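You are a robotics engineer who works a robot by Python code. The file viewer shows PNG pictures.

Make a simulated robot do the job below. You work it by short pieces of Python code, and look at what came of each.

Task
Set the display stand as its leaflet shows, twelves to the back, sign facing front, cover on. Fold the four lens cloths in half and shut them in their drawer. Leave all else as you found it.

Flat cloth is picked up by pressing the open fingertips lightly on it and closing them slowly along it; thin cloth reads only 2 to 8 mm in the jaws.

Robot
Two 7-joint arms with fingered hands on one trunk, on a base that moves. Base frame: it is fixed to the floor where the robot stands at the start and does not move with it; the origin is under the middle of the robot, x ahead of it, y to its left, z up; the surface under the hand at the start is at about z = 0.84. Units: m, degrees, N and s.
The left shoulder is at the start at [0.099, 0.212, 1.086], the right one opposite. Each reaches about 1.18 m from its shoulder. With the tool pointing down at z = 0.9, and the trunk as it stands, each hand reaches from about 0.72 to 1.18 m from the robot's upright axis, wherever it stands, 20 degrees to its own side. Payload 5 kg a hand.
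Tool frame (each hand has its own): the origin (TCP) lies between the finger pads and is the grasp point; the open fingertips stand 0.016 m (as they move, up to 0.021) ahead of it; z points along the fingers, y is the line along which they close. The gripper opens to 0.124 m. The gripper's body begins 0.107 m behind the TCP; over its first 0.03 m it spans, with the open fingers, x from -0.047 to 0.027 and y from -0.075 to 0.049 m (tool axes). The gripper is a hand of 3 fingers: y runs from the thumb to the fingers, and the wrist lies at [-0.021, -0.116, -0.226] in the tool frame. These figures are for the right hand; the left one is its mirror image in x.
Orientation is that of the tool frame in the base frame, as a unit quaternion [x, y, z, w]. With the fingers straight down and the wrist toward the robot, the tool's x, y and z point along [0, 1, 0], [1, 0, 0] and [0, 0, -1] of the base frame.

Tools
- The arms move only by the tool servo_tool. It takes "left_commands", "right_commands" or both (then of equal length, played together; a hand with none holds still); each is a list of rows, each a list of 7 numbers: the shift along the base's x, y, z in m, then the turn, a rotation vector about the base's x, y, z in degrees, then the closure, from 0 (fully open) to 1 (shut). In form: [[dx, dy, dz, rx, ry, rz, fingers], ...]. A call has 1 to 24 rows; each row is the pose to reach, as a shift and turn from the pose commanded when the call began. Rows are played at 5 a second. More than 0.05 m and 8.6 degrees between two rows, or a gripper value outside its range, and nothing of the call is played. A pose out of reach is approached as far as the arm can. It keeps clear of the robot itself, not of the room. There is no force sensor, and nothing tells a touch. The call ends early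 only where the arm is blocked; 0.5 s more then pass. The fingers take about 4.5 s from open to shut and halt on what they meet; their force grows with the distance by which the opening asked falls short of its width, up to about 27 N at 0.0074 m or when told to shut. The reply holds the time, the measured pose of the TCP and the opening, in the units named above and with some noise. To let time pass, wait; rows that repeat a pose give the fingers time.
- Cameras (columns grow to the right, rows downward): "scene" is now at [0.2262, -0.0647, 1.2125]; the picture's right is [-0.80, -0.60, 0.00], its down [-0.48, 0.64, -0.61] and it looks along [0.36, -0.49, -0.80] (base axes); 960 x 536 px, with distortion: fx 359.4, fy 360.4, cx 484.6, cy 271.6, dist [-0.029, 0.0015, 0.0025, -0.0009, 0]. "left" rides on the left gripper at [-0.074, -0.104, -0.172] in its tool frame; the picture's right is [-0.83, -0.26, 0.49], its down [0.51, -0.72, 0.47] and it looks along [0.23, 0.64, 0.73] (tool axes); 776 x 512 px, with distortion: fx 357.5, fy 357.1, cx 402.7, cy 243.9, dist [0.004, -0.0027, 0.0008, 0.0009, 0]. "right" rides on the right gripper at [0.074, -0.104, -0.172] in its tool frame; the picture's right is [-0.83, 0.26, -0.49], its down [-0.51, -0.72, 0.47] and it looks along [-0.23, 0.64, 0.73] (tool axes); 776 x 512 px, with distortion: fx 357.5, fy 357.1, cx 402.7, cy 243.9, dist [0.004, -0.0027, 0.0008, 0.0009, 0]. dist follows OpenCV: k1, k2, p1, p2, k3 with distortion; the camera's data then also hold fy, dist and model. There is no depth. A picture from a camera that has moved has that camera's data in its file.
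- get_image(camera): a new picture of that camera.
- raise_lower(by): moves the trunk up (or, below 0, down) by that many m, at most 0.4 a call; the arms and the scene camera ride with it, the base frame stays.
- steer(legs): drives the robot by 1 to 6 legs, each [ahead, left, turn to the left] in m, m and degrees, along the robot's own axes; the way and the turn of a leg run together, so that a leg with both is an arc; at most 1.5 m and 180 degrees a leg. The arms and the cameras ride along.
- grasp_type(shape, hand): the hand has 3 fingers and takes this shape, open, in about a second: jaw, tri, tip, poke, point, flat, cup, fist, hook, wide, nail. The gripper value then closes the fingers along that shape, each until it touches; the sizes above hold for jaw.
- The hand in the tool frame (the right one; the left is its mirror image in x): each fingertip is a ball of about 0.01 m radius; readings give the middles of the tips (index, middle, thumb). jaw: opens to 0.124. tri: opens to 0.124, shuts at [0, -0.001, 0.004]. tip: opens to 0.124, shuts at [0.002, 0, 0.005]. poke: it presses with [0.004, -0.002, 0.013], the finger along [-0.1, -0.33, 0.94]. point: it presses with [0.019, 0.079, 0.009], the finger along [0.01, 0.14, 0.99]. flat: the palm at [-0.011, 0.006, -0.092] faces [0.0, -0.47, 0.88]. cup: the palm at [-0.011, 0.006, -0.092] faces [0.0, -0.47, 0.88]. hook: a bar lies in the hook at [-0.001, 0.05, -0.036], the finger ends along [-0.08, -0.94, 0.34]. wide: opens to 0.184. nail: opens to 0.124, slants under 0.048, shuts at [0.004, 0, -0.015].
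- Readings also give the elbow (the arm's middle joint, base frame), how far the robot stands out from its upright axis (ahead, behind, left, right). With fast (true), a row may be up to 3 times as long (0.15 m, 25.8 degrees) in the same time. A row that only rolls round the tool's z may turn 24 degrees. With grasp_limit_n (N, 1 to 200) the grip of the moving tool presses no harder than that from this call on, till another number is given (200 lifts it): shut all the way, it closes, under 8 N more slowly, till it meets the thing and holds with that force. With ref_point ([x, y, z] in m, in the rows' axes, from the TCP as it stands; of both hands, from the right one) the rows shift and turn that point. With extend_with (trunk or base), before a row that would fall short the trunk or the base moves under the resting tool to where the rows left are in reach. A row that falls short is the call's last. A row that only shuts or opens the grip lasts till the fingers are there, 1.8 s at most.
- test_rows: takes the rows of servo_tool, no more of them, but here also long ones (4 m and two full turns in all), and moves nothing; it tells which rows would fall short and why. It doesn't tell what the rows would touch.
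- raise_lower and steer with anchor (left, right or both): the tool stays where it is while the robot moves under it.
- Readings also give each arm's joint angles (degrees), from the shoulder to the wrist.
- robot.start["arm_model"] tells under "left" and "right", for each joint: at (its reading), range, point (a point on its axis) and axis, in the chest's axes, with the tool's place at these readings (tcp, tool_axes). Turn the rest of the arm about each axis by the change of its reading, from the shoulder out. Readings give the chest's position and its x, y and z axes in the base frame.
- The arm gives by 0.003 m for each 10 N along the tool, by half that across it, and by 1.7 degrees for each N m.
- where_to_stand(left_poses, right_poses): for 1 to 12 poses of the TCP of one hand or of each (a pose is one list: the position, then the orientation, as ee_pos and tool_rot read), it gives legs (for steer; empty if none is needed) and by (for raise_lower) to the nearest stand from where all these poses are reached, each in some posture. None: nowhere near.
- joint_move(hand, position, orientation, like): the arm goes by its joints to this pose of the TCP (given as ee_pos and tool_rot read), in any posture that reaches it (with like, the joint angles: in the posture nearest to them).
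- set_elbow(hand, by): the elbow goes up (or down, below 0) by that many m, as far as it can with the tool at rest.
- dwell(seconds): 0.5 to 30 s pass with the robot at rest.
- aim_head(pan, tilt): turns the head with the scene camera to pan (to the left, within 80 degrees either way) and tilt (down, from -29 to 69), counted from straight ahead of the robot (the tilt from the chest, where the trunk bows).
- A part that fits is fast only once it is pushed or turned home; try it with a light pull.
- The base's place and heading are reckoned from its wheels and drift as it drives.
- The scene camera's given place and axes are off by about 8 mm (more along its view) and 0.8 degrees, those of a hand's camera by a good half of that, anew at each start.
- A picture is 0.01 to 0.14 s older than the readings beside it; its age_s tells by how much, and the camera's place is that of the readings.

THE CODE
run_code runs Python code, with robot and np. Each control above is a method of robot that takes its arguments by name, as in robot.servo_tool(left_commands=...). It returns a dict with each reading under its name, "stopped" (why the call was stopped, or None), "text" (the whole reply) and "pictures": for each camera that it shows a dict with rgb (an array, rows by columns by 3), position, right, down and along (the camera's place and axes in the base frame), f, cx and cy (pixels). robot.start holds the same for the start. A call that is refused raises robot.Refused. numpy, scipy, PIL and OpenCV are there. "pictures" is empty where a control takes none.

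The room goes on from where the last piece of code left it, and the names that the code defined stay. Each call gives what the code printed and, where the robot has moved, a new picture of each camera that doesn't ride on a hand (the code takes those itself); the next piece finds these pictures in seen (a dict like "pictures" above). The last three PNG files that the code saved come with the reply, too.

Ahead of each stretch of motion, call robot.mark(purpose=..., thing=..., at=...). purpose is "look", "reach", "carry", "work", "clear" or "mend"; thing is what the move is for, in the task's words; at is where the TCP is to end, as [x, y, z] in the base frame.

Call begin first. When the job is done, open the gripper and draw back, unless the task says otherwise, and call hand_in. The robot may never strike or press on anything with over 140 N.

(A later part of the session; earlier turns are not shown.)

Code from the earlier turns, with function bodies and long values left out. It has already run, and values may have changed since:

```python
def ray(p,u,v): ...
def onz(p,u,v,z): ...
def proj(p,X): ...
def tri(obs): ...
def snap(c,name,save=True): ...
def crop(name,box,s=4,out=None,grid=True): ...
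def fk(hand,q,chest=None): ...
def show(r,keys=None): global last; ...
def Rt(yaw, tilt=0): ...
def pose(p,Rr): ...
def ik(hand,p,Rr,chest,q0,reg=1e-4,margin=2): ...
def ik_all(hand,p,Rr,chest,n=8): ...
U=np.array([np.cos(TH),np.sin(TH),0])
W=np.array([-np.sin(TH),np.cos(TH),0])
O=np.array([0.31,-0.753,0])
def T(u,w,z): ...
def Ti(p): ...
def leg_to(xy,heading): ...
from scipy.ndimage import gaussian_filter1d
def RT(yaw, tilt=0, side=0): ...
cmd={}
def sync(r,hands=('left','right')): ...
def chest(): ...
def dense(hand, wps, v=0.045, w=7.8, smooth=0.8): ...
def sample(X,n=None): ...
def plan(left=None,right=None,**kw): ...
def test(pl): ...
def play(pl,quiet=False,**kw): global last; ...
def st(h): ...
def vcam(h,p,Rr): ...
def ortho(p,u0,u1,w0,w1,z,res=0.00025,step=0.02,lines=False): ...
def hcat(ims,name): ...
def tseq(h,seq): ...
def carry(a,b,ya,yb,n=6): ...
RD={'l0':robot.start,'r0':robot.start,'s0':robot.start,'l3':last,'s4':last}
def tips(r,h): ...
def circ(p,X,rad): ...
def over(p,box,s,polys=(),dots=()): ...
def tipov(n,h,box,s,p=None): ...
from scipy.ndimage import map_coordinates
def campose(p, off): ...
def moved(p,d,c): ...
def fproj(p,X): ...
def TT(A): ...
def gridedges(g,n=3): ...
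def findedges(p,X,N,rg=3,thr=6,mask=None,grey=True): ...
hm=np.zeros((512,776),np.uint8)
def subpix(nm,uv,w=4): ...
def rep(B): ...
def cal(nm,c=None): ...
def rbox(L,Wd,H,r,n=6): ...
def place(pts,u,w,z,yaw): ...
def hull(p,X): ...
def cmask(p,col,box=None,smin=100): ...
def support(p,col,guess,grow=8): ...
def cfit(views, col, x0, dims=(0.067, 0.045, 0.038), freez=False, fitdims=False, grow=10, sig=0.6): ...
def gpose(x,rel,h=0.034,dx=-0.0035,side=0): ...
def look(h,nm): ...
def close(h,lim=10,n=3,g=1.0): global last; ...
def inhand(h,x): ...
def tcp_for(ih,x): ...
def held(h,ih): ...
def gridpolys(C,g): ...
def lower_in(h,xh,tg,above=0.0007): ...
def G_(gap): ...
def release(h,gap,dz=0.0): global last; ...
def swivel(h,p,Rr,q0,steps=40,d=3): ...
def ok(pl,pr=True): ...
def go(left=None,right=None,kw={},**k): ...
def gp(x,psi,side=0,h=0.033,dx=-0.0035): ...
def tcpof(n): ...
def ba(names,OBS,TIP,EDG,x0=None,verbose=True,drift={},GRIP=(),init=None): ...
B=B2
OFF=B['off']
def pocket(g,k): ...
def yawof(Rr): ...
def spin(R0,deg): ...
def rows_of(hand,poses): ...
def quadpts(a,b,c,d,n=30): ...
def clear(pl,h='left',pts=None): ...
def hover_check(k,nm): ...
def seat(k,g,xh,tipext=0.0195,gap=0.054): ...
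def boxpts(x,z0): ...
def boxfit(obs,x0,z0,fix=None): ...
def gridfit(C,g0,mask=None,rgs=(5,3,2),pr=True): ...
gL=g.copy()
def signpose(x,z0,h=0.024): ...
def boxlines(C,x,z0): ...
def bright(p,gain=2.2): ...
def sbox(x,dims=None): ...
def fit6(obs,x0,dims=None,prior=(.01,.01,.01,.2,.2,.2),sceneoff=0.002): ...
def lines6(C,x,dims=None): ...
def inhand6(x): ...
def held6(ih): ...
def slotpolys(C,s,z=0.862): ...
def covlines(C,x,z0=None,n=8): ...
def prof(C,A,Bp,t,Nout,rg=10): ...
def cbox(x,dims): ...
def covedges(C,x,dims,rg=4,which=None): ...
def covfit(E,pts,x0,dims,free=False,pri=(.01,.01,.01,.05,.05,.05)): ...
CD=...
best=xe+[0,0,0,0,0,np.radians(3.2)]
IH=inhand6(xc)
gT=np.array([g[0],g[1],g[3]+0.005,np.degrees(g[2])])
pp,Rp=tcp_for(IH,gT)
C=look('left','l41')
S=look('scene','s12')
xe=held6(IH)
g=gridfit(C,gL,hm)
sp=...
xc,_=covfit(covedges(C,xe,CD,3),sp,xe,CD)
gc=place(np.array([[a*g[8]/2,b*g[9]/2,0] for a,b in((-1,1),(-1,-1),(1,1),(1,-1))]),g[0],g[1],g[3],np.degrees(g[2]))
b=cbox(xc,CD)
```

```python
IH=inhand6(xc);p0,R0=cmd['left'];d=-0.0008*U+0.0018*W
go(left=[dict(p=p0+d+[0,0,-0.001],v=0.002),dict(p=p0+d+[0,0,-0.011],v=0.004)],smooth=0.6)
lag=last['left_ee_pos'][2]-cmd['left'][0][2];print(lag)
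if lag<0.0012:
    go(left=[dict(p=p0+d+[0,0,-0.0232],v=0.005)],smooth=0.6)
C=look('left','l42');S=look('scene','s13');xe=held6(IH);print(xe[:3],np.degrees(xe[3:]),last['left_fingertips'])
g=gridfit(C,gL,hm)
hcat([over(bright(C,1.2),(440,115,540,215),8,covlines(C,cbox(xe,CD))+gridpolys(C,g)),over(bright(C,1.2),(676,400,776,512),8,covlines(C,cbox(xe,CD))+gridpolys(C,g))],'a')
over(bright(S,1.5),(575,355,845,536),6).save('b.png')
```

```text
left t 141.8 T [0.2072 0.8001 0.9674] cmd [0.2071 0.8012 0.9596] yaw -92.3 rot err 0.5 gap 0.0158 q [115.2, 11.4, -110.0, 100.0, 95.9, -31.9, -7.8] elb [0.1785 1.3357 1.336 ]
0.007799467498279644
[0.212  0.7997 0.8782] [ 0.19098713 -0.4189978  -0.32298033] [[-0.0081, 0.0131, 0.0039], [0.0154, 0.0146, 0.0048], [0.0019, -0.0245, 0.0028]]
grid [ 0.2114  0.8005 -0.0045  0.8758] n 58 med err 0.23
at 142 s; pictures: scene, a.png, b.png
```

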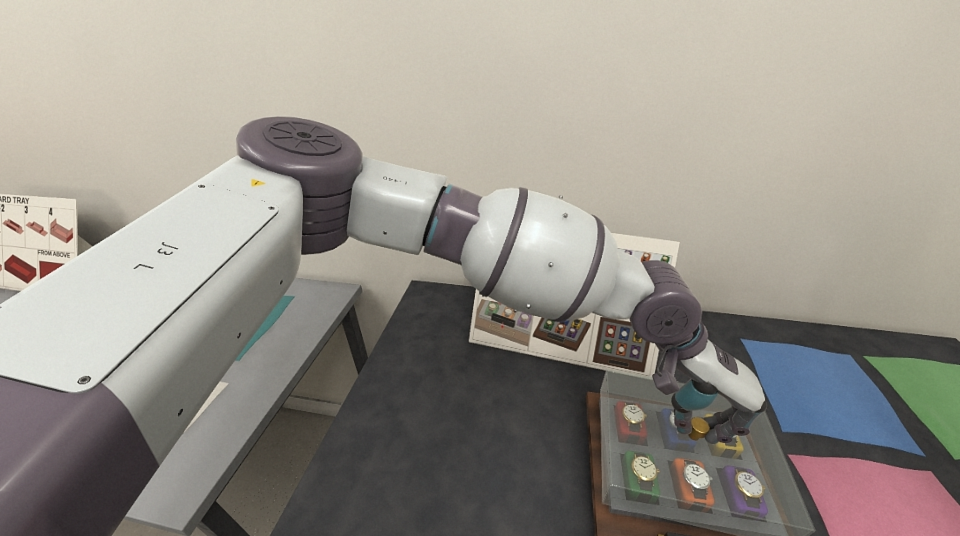

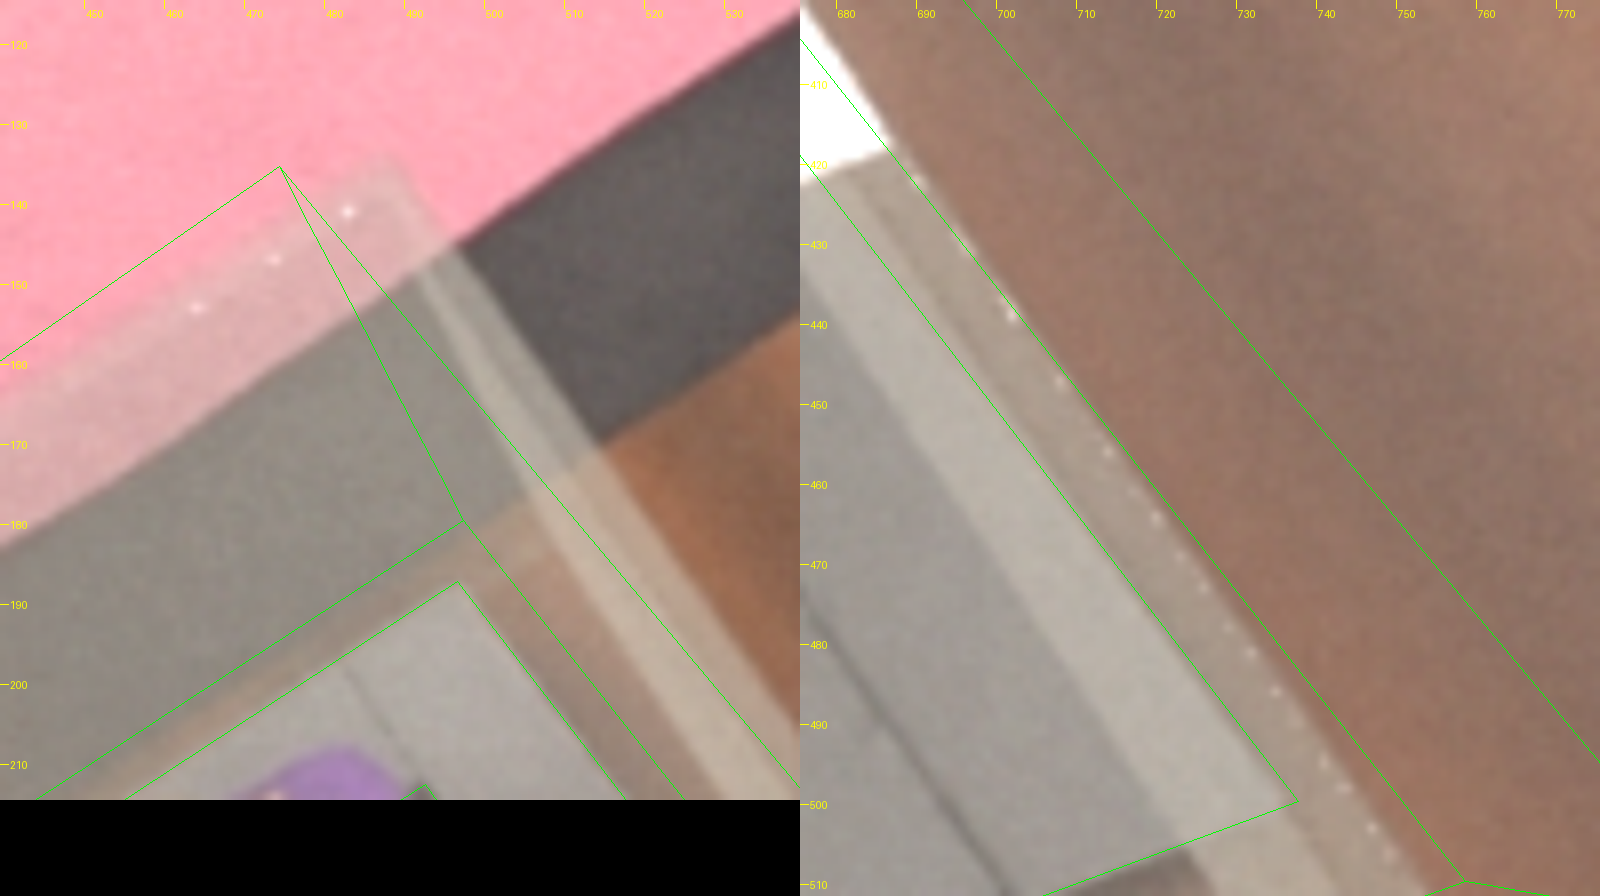

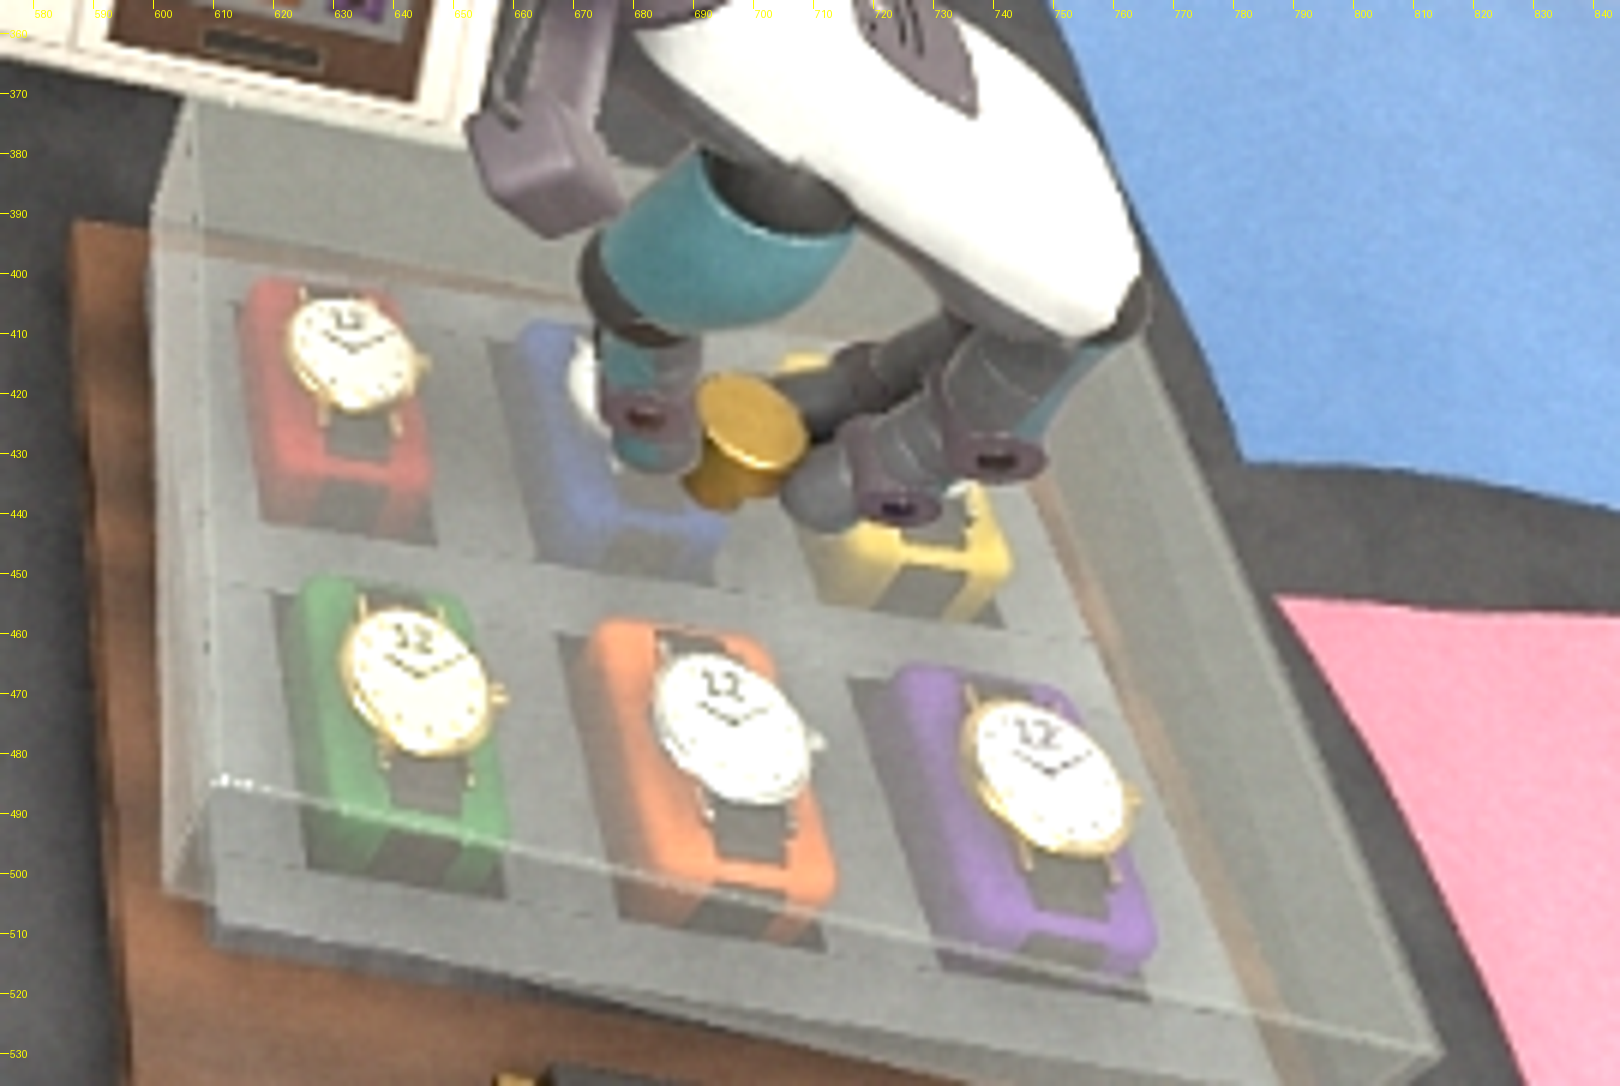

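```python
import time
def yawscan(C,xe,rng=8):
    img=gaussian_filter1d(gaussian_filter1d(C['rgb'].astype(float).mean(2),0.8,0),0.8,1);best=[]
    ts=np.r_[np.linspace(0.1,0.55,25),np.linspace(0.75,0.92,12)][:,None]
    for dy in np.arange(-rng,rng,0.1):
        for du in (-0.002,-0.0015,-0.001,-0.0005,0,0.0005,0.001,0.0015,0.002):
            b=cbox(xe+[du,0,0,0,0,np.radians(dy)],CD);sc=0
            for e,pol in((('FRt','FLt'),1),(('FRi','FLi'),-1)):
                q=fproj(C,b[e[0]]+ts*(b[e[1]]-b[e[0]]));n=np.array([0.78,-0.62])
                sc+=np.clip(pol*(map_coordinates(img,(q-1.2*n).T[::-1],order=1,mode='nearest')-map_coordinates(img,(q+1.2*n).T[::-1],order=1,mode='nearest')),-25,25).mean()
            best.append((sc,dy,du))
    sc,dy,du=max(best);return round(np.degrees(xe[5])+dy,2),du,round(sc,1)
def xe_of(nm):
    global last
    l=last;last=RD[nm];x=held6(IH);last=l;return x
for nm in ('l38','l39','l40','l41','l42'): print(nm,RD[nm]['t'],yawscan(cal(nm),xe_of(nm)))
p0,R0=cmd['left']
robot.mark(purpose='mend',thing='cover',at=(p0+[0,0,0.012]).tolist())
go(left=[dict(p=p0+[0,0,0.012],v=0.005)],smooth=0.6)
seq=[]
for i in range(8):
    rr=robot.get_image(camera='left');seq.append(rr);time.sleep(0.3)
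xe=held6(IH)
for rr in seq: print(rr.get('t'),yawscan(campose(rr['pictures']['left'],OFF['left']),xe))
```

```text
l38 134.8 (np.float64(-1.24), -0.001, np.float64(46.9))
l39 138.9 (np.float64(2.76), -0.001, np.float64(36.9))
l40 138.9 (np.float64(2.76), -0.001, np.float64(37.7))
l41 140.5 (np.float64(-0.44), 0, np.float64(44.9))
l42 141.8 (np.float64(-4.32), 0, np.float64(42.9))
left t 143.1 T [0.2066 0.8009 0.971 ] cmd [0.2071 0.8012 0.9716] yaw -92.4 rot err 0.3 gap 0.0151 q [115.3, 11.6, -109.5, 100.4, 96.1, -32.4, -7.8] elb [0.1781 1.3376 1.337 ]
None (np.float64(-3.14), -0.0005, np.float64(40.6))
None (np.float64(-3.14), -0.0005, np.float64(41.0))
None (np.float64(-3.14), -0.0005, np.float64(41.4))
None (np.float64(-3.14), -0.0005, np.float64(41.1))
None (np.float64(-3.14), -0.0005, np.float64(41.9))
None (np.float64(-3.14), -0.0005, np.float64(41.8))
None (np.float64(-3.14), -0.0005, np.float64(40.4))
None (np.float64(-3.14), -0.0005, np.float64(41.1))
at 143 s; pictures: scene
```

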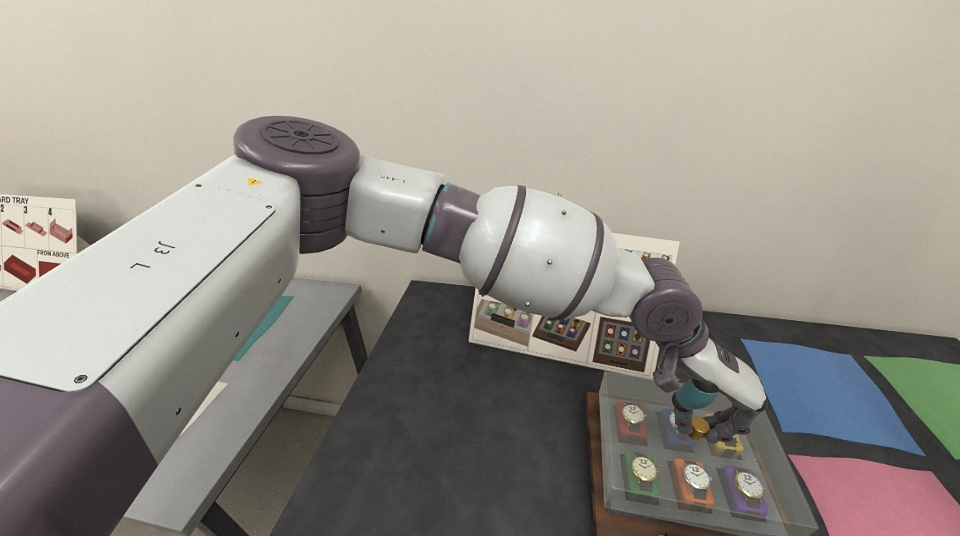

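```python
def yw(nm='tmp'):
    C=look('left',nm);y=yawscan(C,held6(IH));print(last['t'],y,last['left_fingertips']);return y[0]
for i in range(5):
    last=robot.dwell(seconds=0.5);yw()
```

```text
143.6 (np.float64(-3.14), -0.001, np.float64(41.3)) [[-0.0081, 0.0132, 0.0047], [0.0154, 0.0146, 0.0048], [0.001, -0.024, 0.0034]]
144.1 (np.float64(-3.14), -0.0005, np.float64(41.2)) [[-0.0081, 0.0132, 0.0047], [0.0154, 0.0146, 0.0048], [0.001, -0.024, 0.0034]]
144.6 (np.float64(-2.14), -0.001, np.float64(38.4)) [[-0.0081, 0.0132, 0.0047], [0.0154, 0.0146, 0.0048], [-0.0001, -0.0242, 0.0033]]
145.1 (np.float64(-0.54), -0.0015, np.float64(35.7)) [[-0.0081, 0.0132, 0.0047], [0.0154, 0.0146, 0.0048], [-0.0001, -0.0242, 0.0033]]
145.6 (np.float64(-0.54), -0.0015, np.float64(36.2)) [[-0.0081, 0.0132, 0.0047], [0.0154, 0.0146, 0.0048], [-0.0001, -0.0242, 0.0033]]
at 146 s; pictures: scene
```

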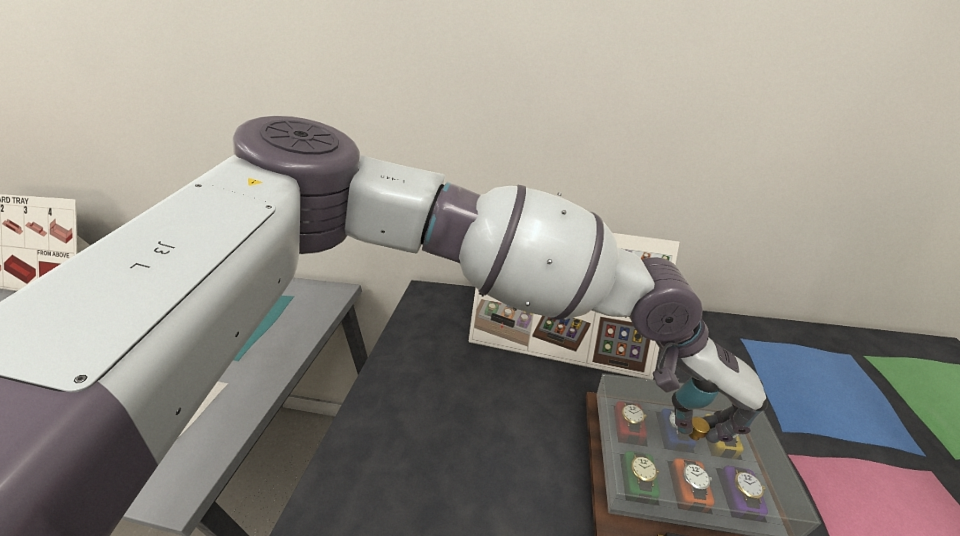

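```python
C=look('left','l43');S=look('scene','s14');xe=held6(IH);xe[0]-=0.0015;xe[5]=np.radians(-0.54);g=gridfit(C,gL,hm);print(xe[:3])
hcat([over(bright(C,1.2),(440,115,540,215),8,covlines(C,cbox(xe,CD))+gridpolys(C,g)),over(bright(C,1.2),(676,412,776,512),8,covlines(C,cbox(xe,CD))+gridpolys(C,g))],'a')
over(bright(S,1.5),(575,355,845,536),6).save('b.png')
```

```text
grid [ 0.2113  0.8002 -0.0053  0.8758] n 65 med err 0.29
[0.21   0.8004 0.8821]
at 146 s; pictures: a.png, b.png
```

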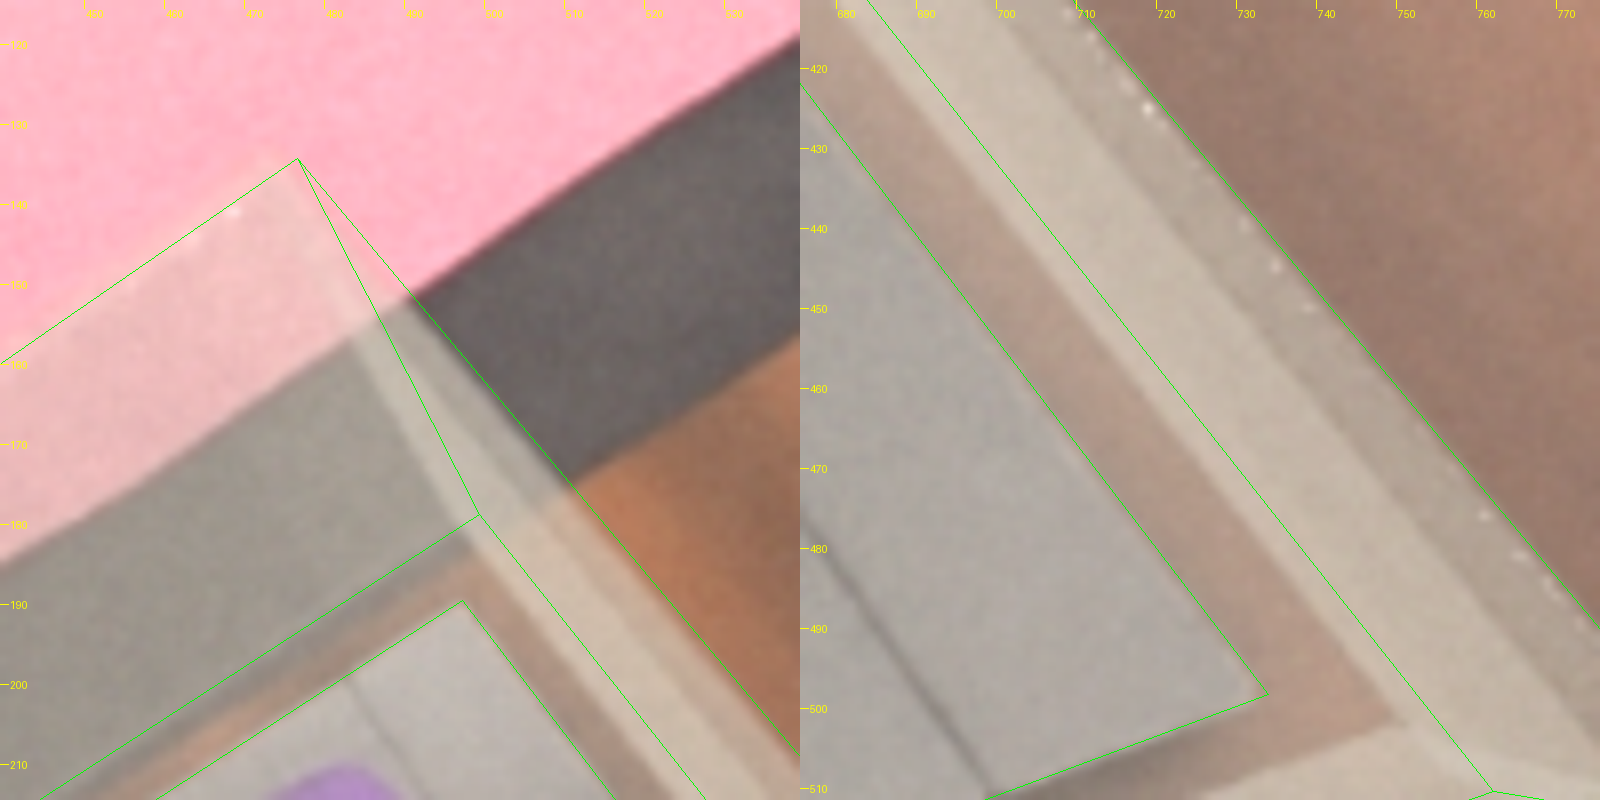

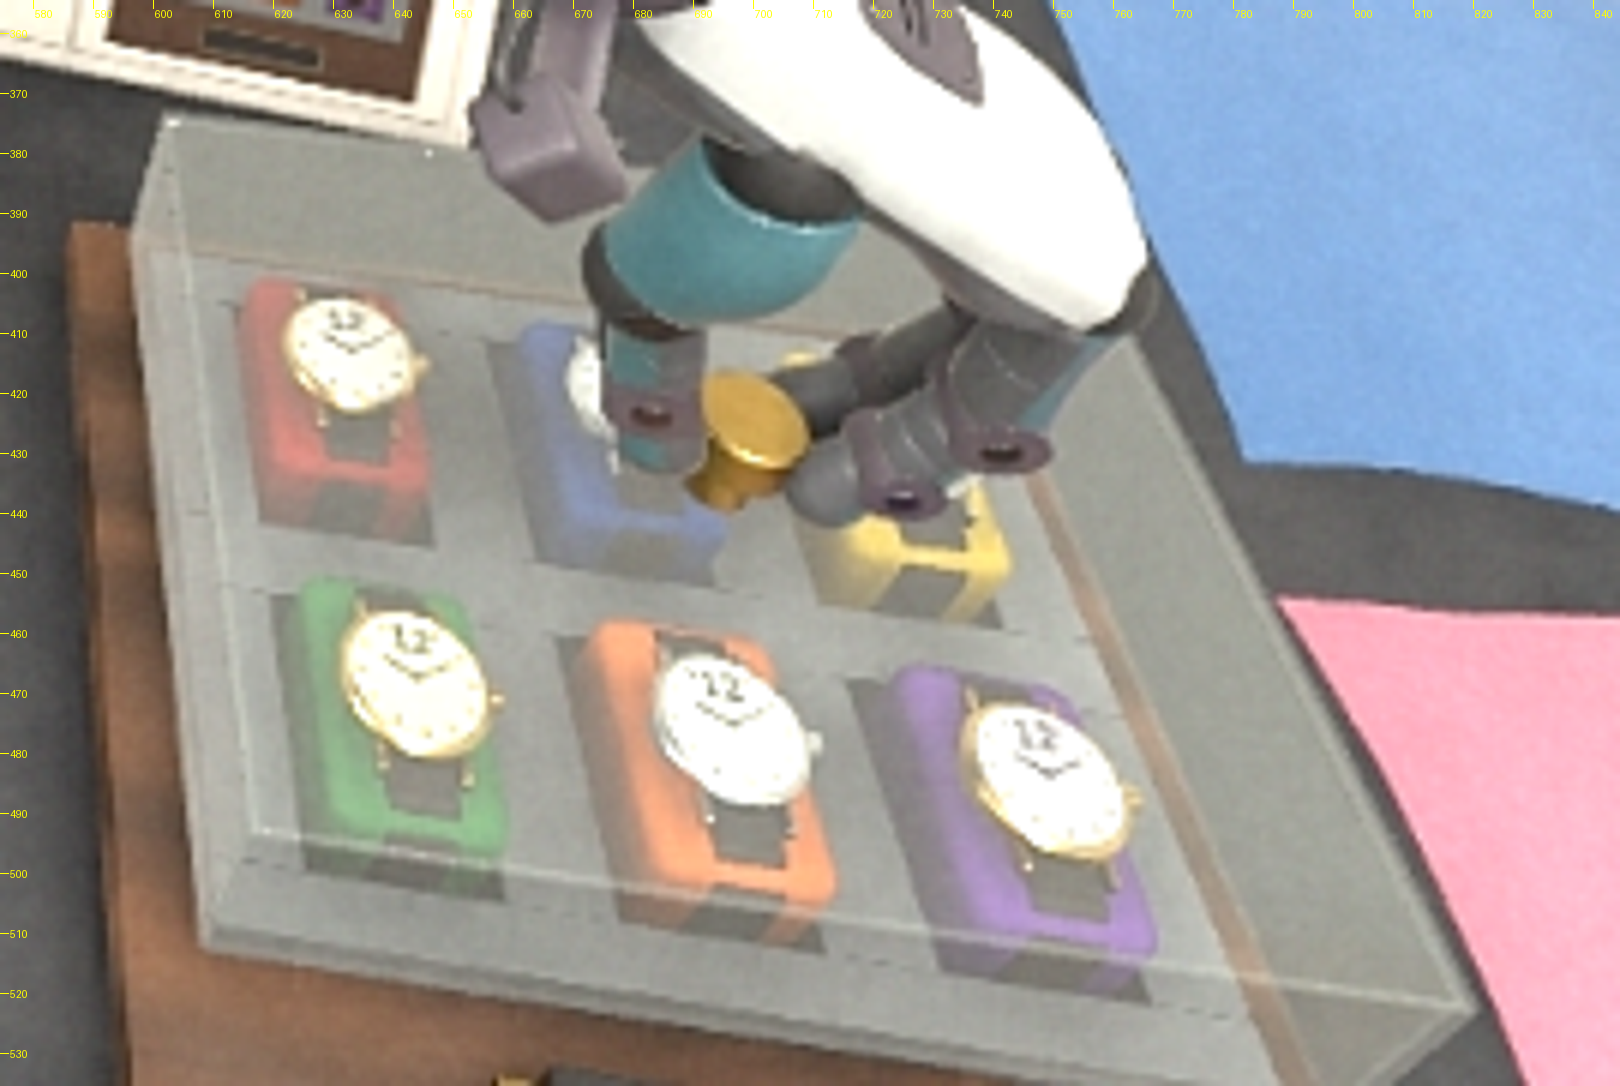

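```python
sp=[(S,'BLt',(601.7,373)),(S,'BLb',(596,393)),(S,'FLt',(616.2,492.7)),(S,'FLb',(607.3,512.3)),(S,'FRt',(820,523)),(S,'K',(700,424.2)),(C,'FRi',(496.3,179)),(C,'FLi',(749.7,501.6)),(C,'FRt',(474.5,131.8))]
xc,_=covfit(covedges(C,xe,CD,4),sp,xe,CD)
xc,_=covfit(covedges(C,xc,CD,2),sp,xc,CD)
def gaps(xc,g):
    gc=place(np.array([[a*g[8]/2,b*g[9]/2,0] for a,b in((-1,1),(-1,-1),(1,1),(1,-1))]),g[0],g[1],g[3],np.degrees(g[2]));b=cbox(xc,CD)
    for k,X in zip(('FL','FR','BL','BR'),gc):print(k,Ti(O+b[k+'i']-X))
gaps(xc,g)
over(bright(C,1.2),(250,100,776,512),3,covlines(C,cbox(xc,CD))+gridpolys(C,g)[-1:]).save('a.png')
```

```text
n 18 res 0.77 2.9 pos [0.2097 0.7995 0.8816] rot [-0.11  0.79 -0.31] sd [0.0001 0.0002 0.0002] [0.22 0.14 0.05] scene off [-0.0008  0.0048 -0.0021] dims [0.2129 0.2663 0.0603 0.0027]
n 17 res 0.68 1.6 pos [0.2097 0.7996 0.8816] rot [-0.1   0.82 -0.29] sd [0.0001 0.0002 0.0003] [0.22 0.14 0.05] scene off [-0.0008  0.0048 -0.0021] dims [0.2129 0.2663 0.0603 0.0027]
FL [-0.0041  0.0026  0.0071]
FR [-0.0041 -0.0039  0.0075]
BL [0.0009 0.0026 0.0041]
BR [ 0.0009 -0.0039  0.0045]
at 146 s; pictures: a.png
```

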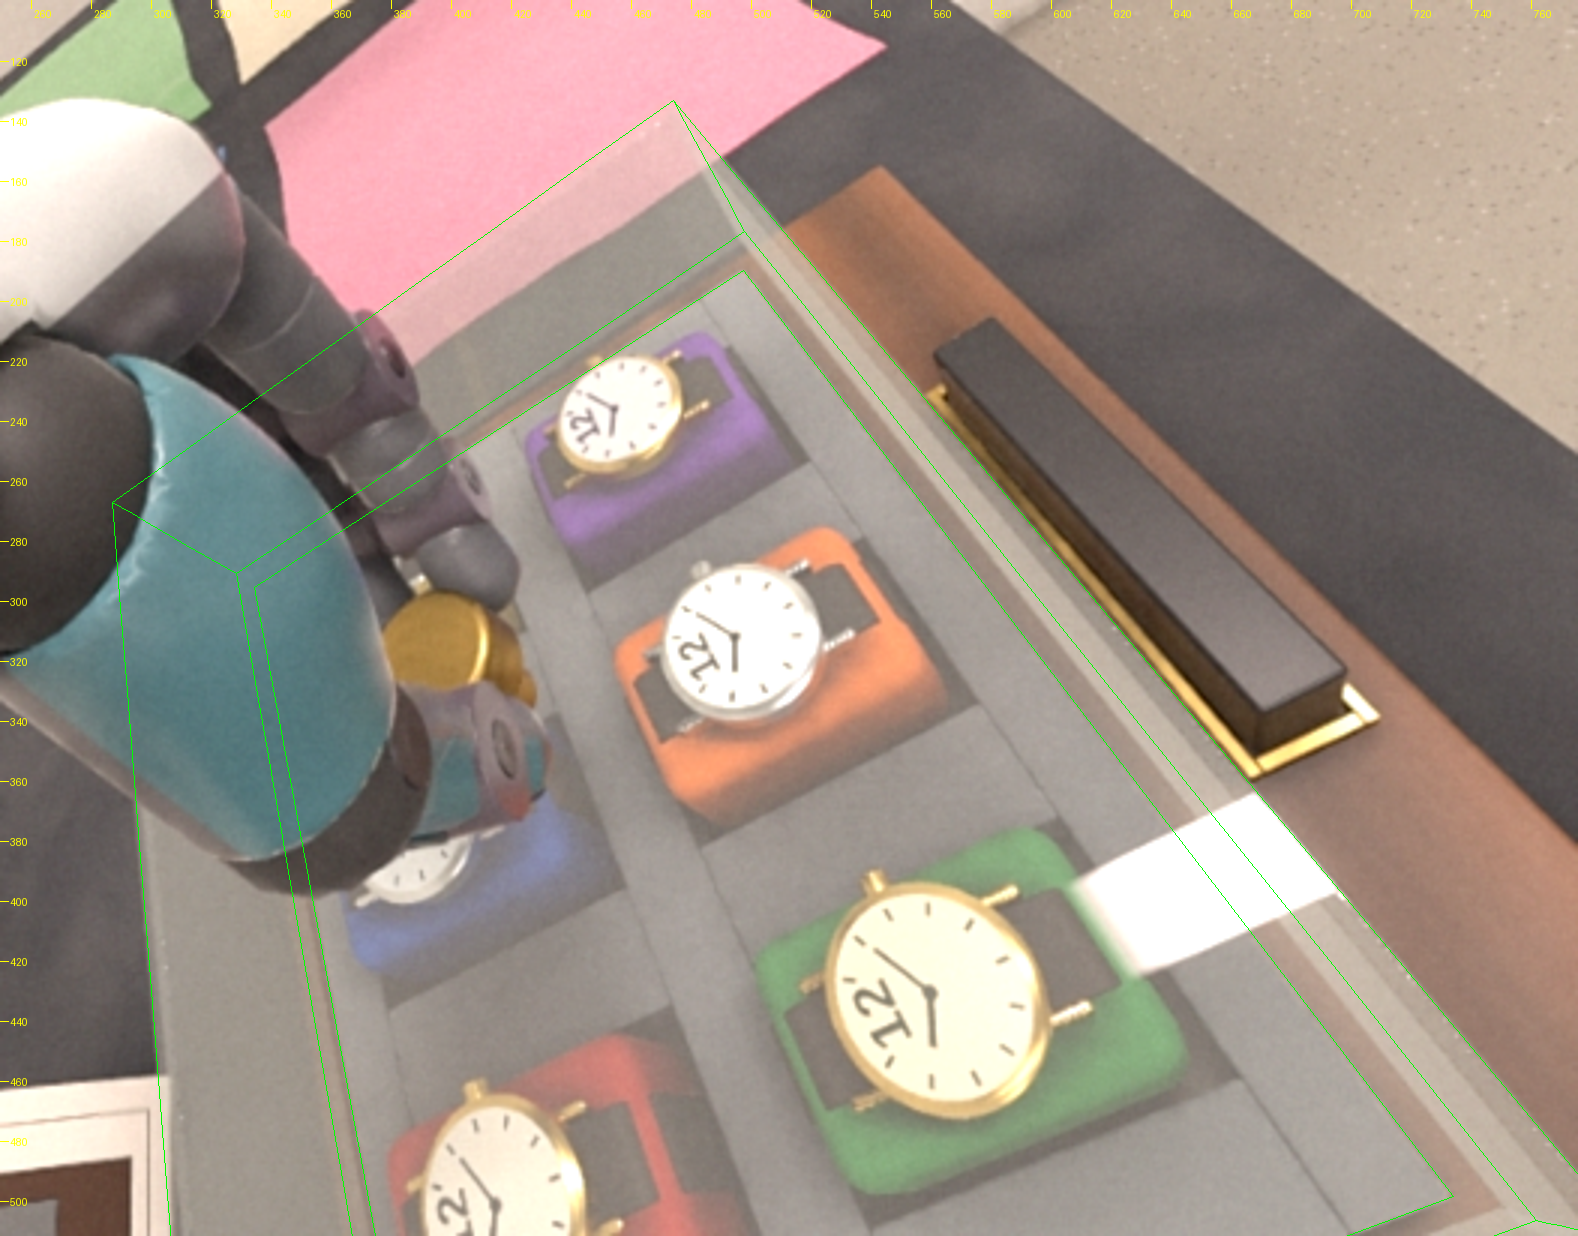

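```python
IH=inhand6(xc);p0,R0=cmd['left'];d=0.0018*U+0.0005*W
robot.mark(purpose='carry',thing='cover',at=(p0+d+[0,0,-0.023]).tolist())
play({'left':[(p0+d+[0,0,-0.004],R0,1.0),(p0+d+[0,0,-0.011],R0,1.0)]})
lag=last['left_ee_pos'][2]-cmd['left'][0][2];print(lag);yw()
if lag<0.002:
    go(left=[dict(p=p0+d+[0,0,-0.0232],v=0.006)],smooth=0.6)
C=look('left','l44');S=look('scene','s15');xe=held6(IH);print(xe[:3],np.degrees(xe[3:]),last['left_fingertips'])
g=gridfit(C,gL,hm)
over(bright(C,1.2),(250,100,776,512),3,covlines(C,cbox(xe,CD))).save('a.png')
over(bright(S,1.5),(575,355,845,536),6).save('b.png')
```

```text
left t 146.4 T [0.209  0.8014 0.96  ] cmd [0.2089 0.8017 0.9606] yaw -92.4 rot err 0.4 gap 0.0151 q [114.3, 11.6, -109.8, 99.8, 95.5, -32.1, -8.2] elb [0.1779 1.3376 1.329 ]
-0.0006005325017204299
146.4 (np.float64(-0.39), -0.0005, np.float64(45.6)) [[-0.0081, 0.0132, 0.0047], [0.0154, 0.0146, 0.0048], [-0.0001, -0.0242, 0.0033]]
left t 147.5 T [0.2093 0.8013 0.952 ] cmd [0.2089 0.8017 0.9484] yaw -92.3 rot err 0.4 gap 0.0151 q [114.2, 11.2, -110.7, 99.4, 95.4, -31.3, -8.3] elb [0.1788 1.3349 1.327 ]
[0.2123 0.8002 0.8623] [-0.06757556  0.59240079 -0.17402265] [[-0.0081, 0.0135, 0.0052], [0.0154, 0.0146, 0.0048], [-0.0001, -0.0242, 0.0033]]
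grid [ 0.2114  0.8006 -0.0051  0.8759] n 47 med err 0.17
at 148 s; pictures: scene, a.png, b.png
```

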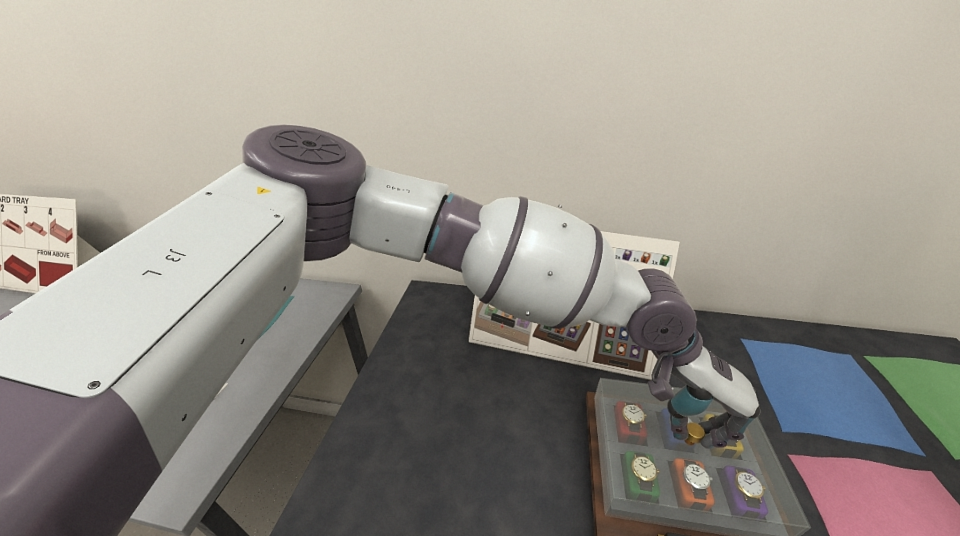

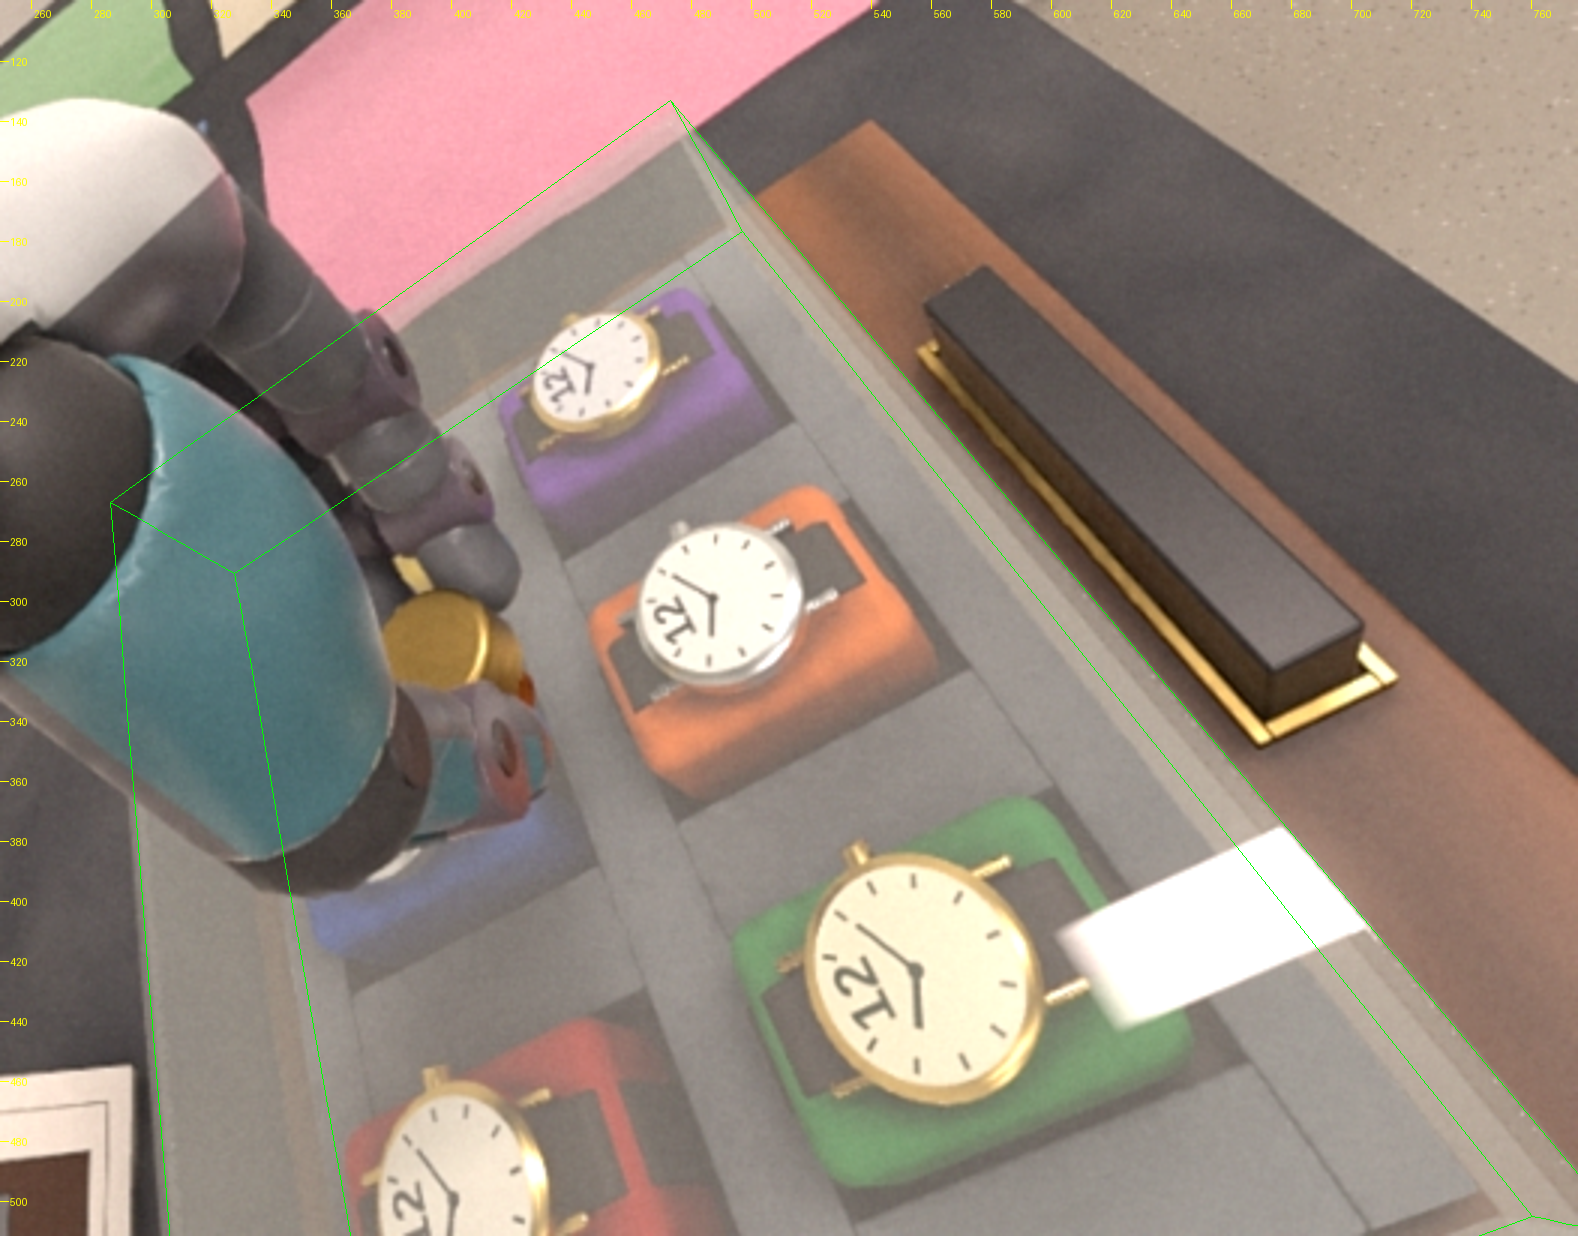

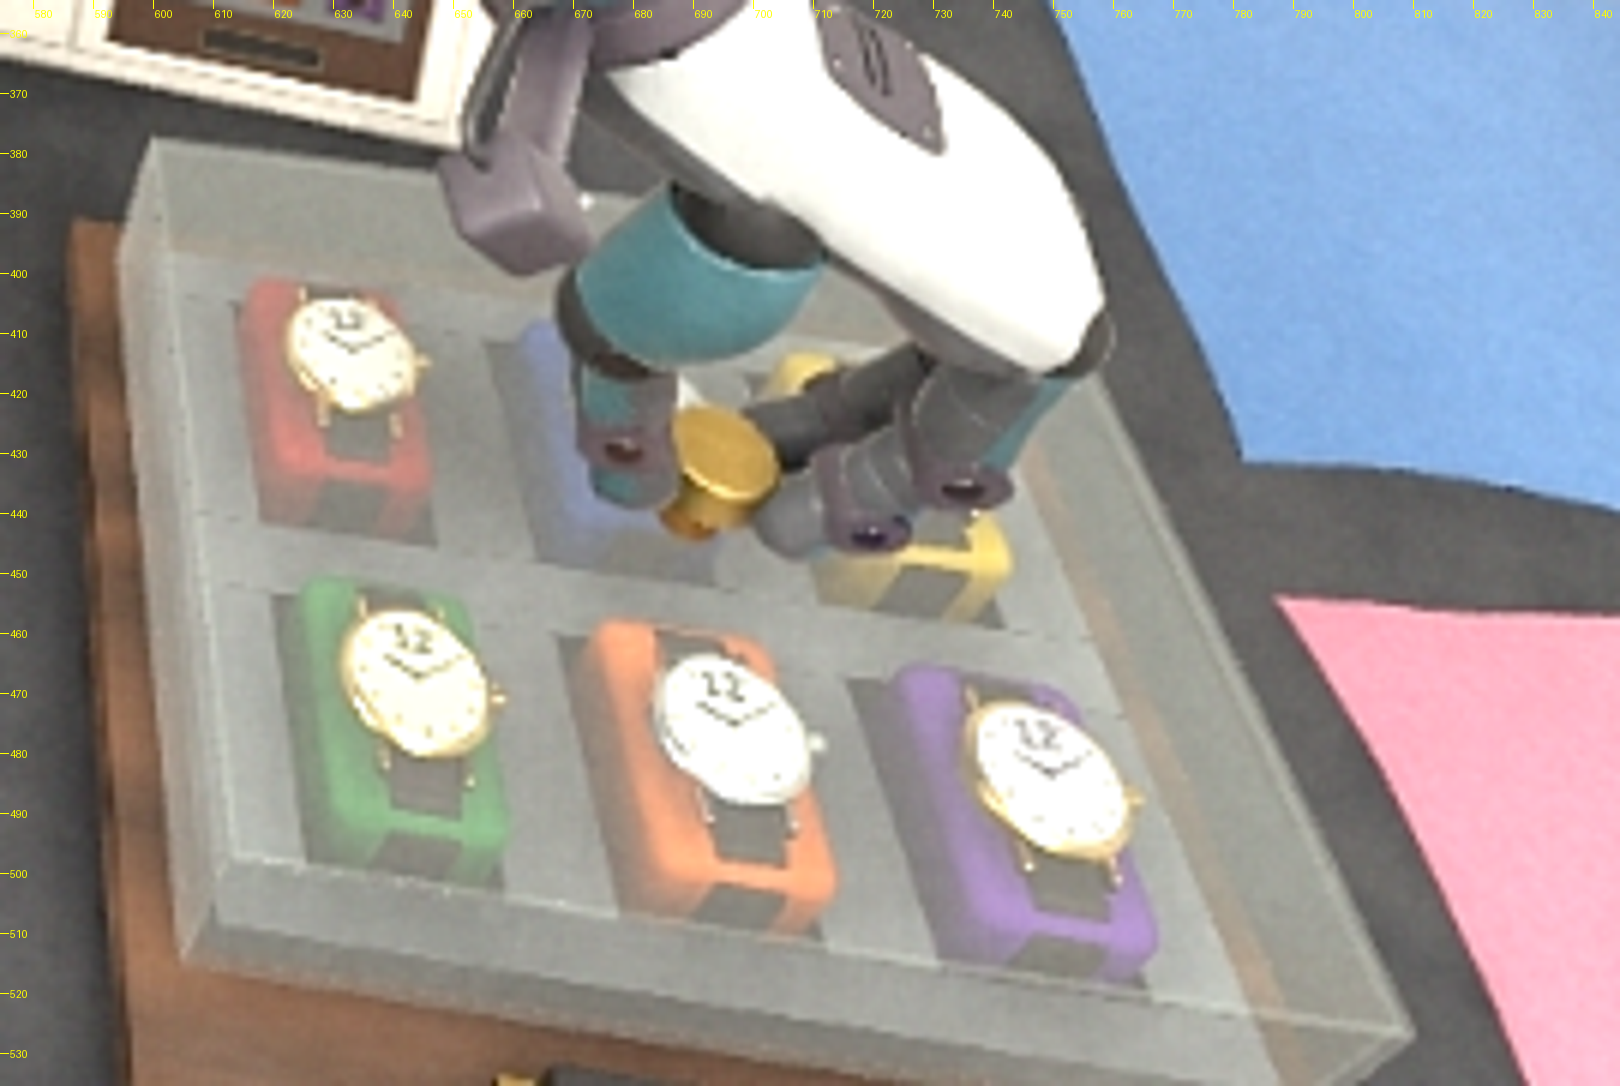

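```python
p0,R0=cmd['left']
robot.mark(purpose='clear',thing='cover',at=(p0+[0,0,0.12]).tolist())
play({'left':[(p0+[0,0,0.0025],R0,1.0)]})
r=release('left',0.05)
p0,R0=cmd['left']
go(left=[dict(p=p0+[0,0,0.045],v=0.025),dict(p=T(0.16,0.95,1.08),R=RT(-45))])
S=look('scene','s16');C=look('left','l45')
S0=B['C']['s0']
over(S0,(370,130,690,360),5).save('a.png')
over(bright(S,1.3),(575,355,845,536),6).save('b.png')
```

```text
left t 147.9 T [0.2093 0.8013 0.9523] cmd [0.2089 0.8017 0.9509] yaw -92.7 rot err 0.1 gap 0.0144 q [114.2, 11.2, -110.6, 99.4, 95.6, -31.5, -8.7] elb [0.1788 1.3349 1.327 ]
 release t 149.5 gap 0.0504 [[-0.0076, 0.0335, 0.0045], [0.016, 0.0334, 0.0043], [0.0003, -0.0358, 0.0039]]
left t 152.0 T [0.1597 0.9491 1.0801] cmd [0.16 0.95 1.08] yaw -45.0 rot err 0.4 gap 0.0504 q [129.4, 27.9, -109.2, 130.7, 59.3, -53.9, 71.8] elb [0.122  1.4679 1.4401]
at 152 s; pictures: scene, a.png, b.png
```

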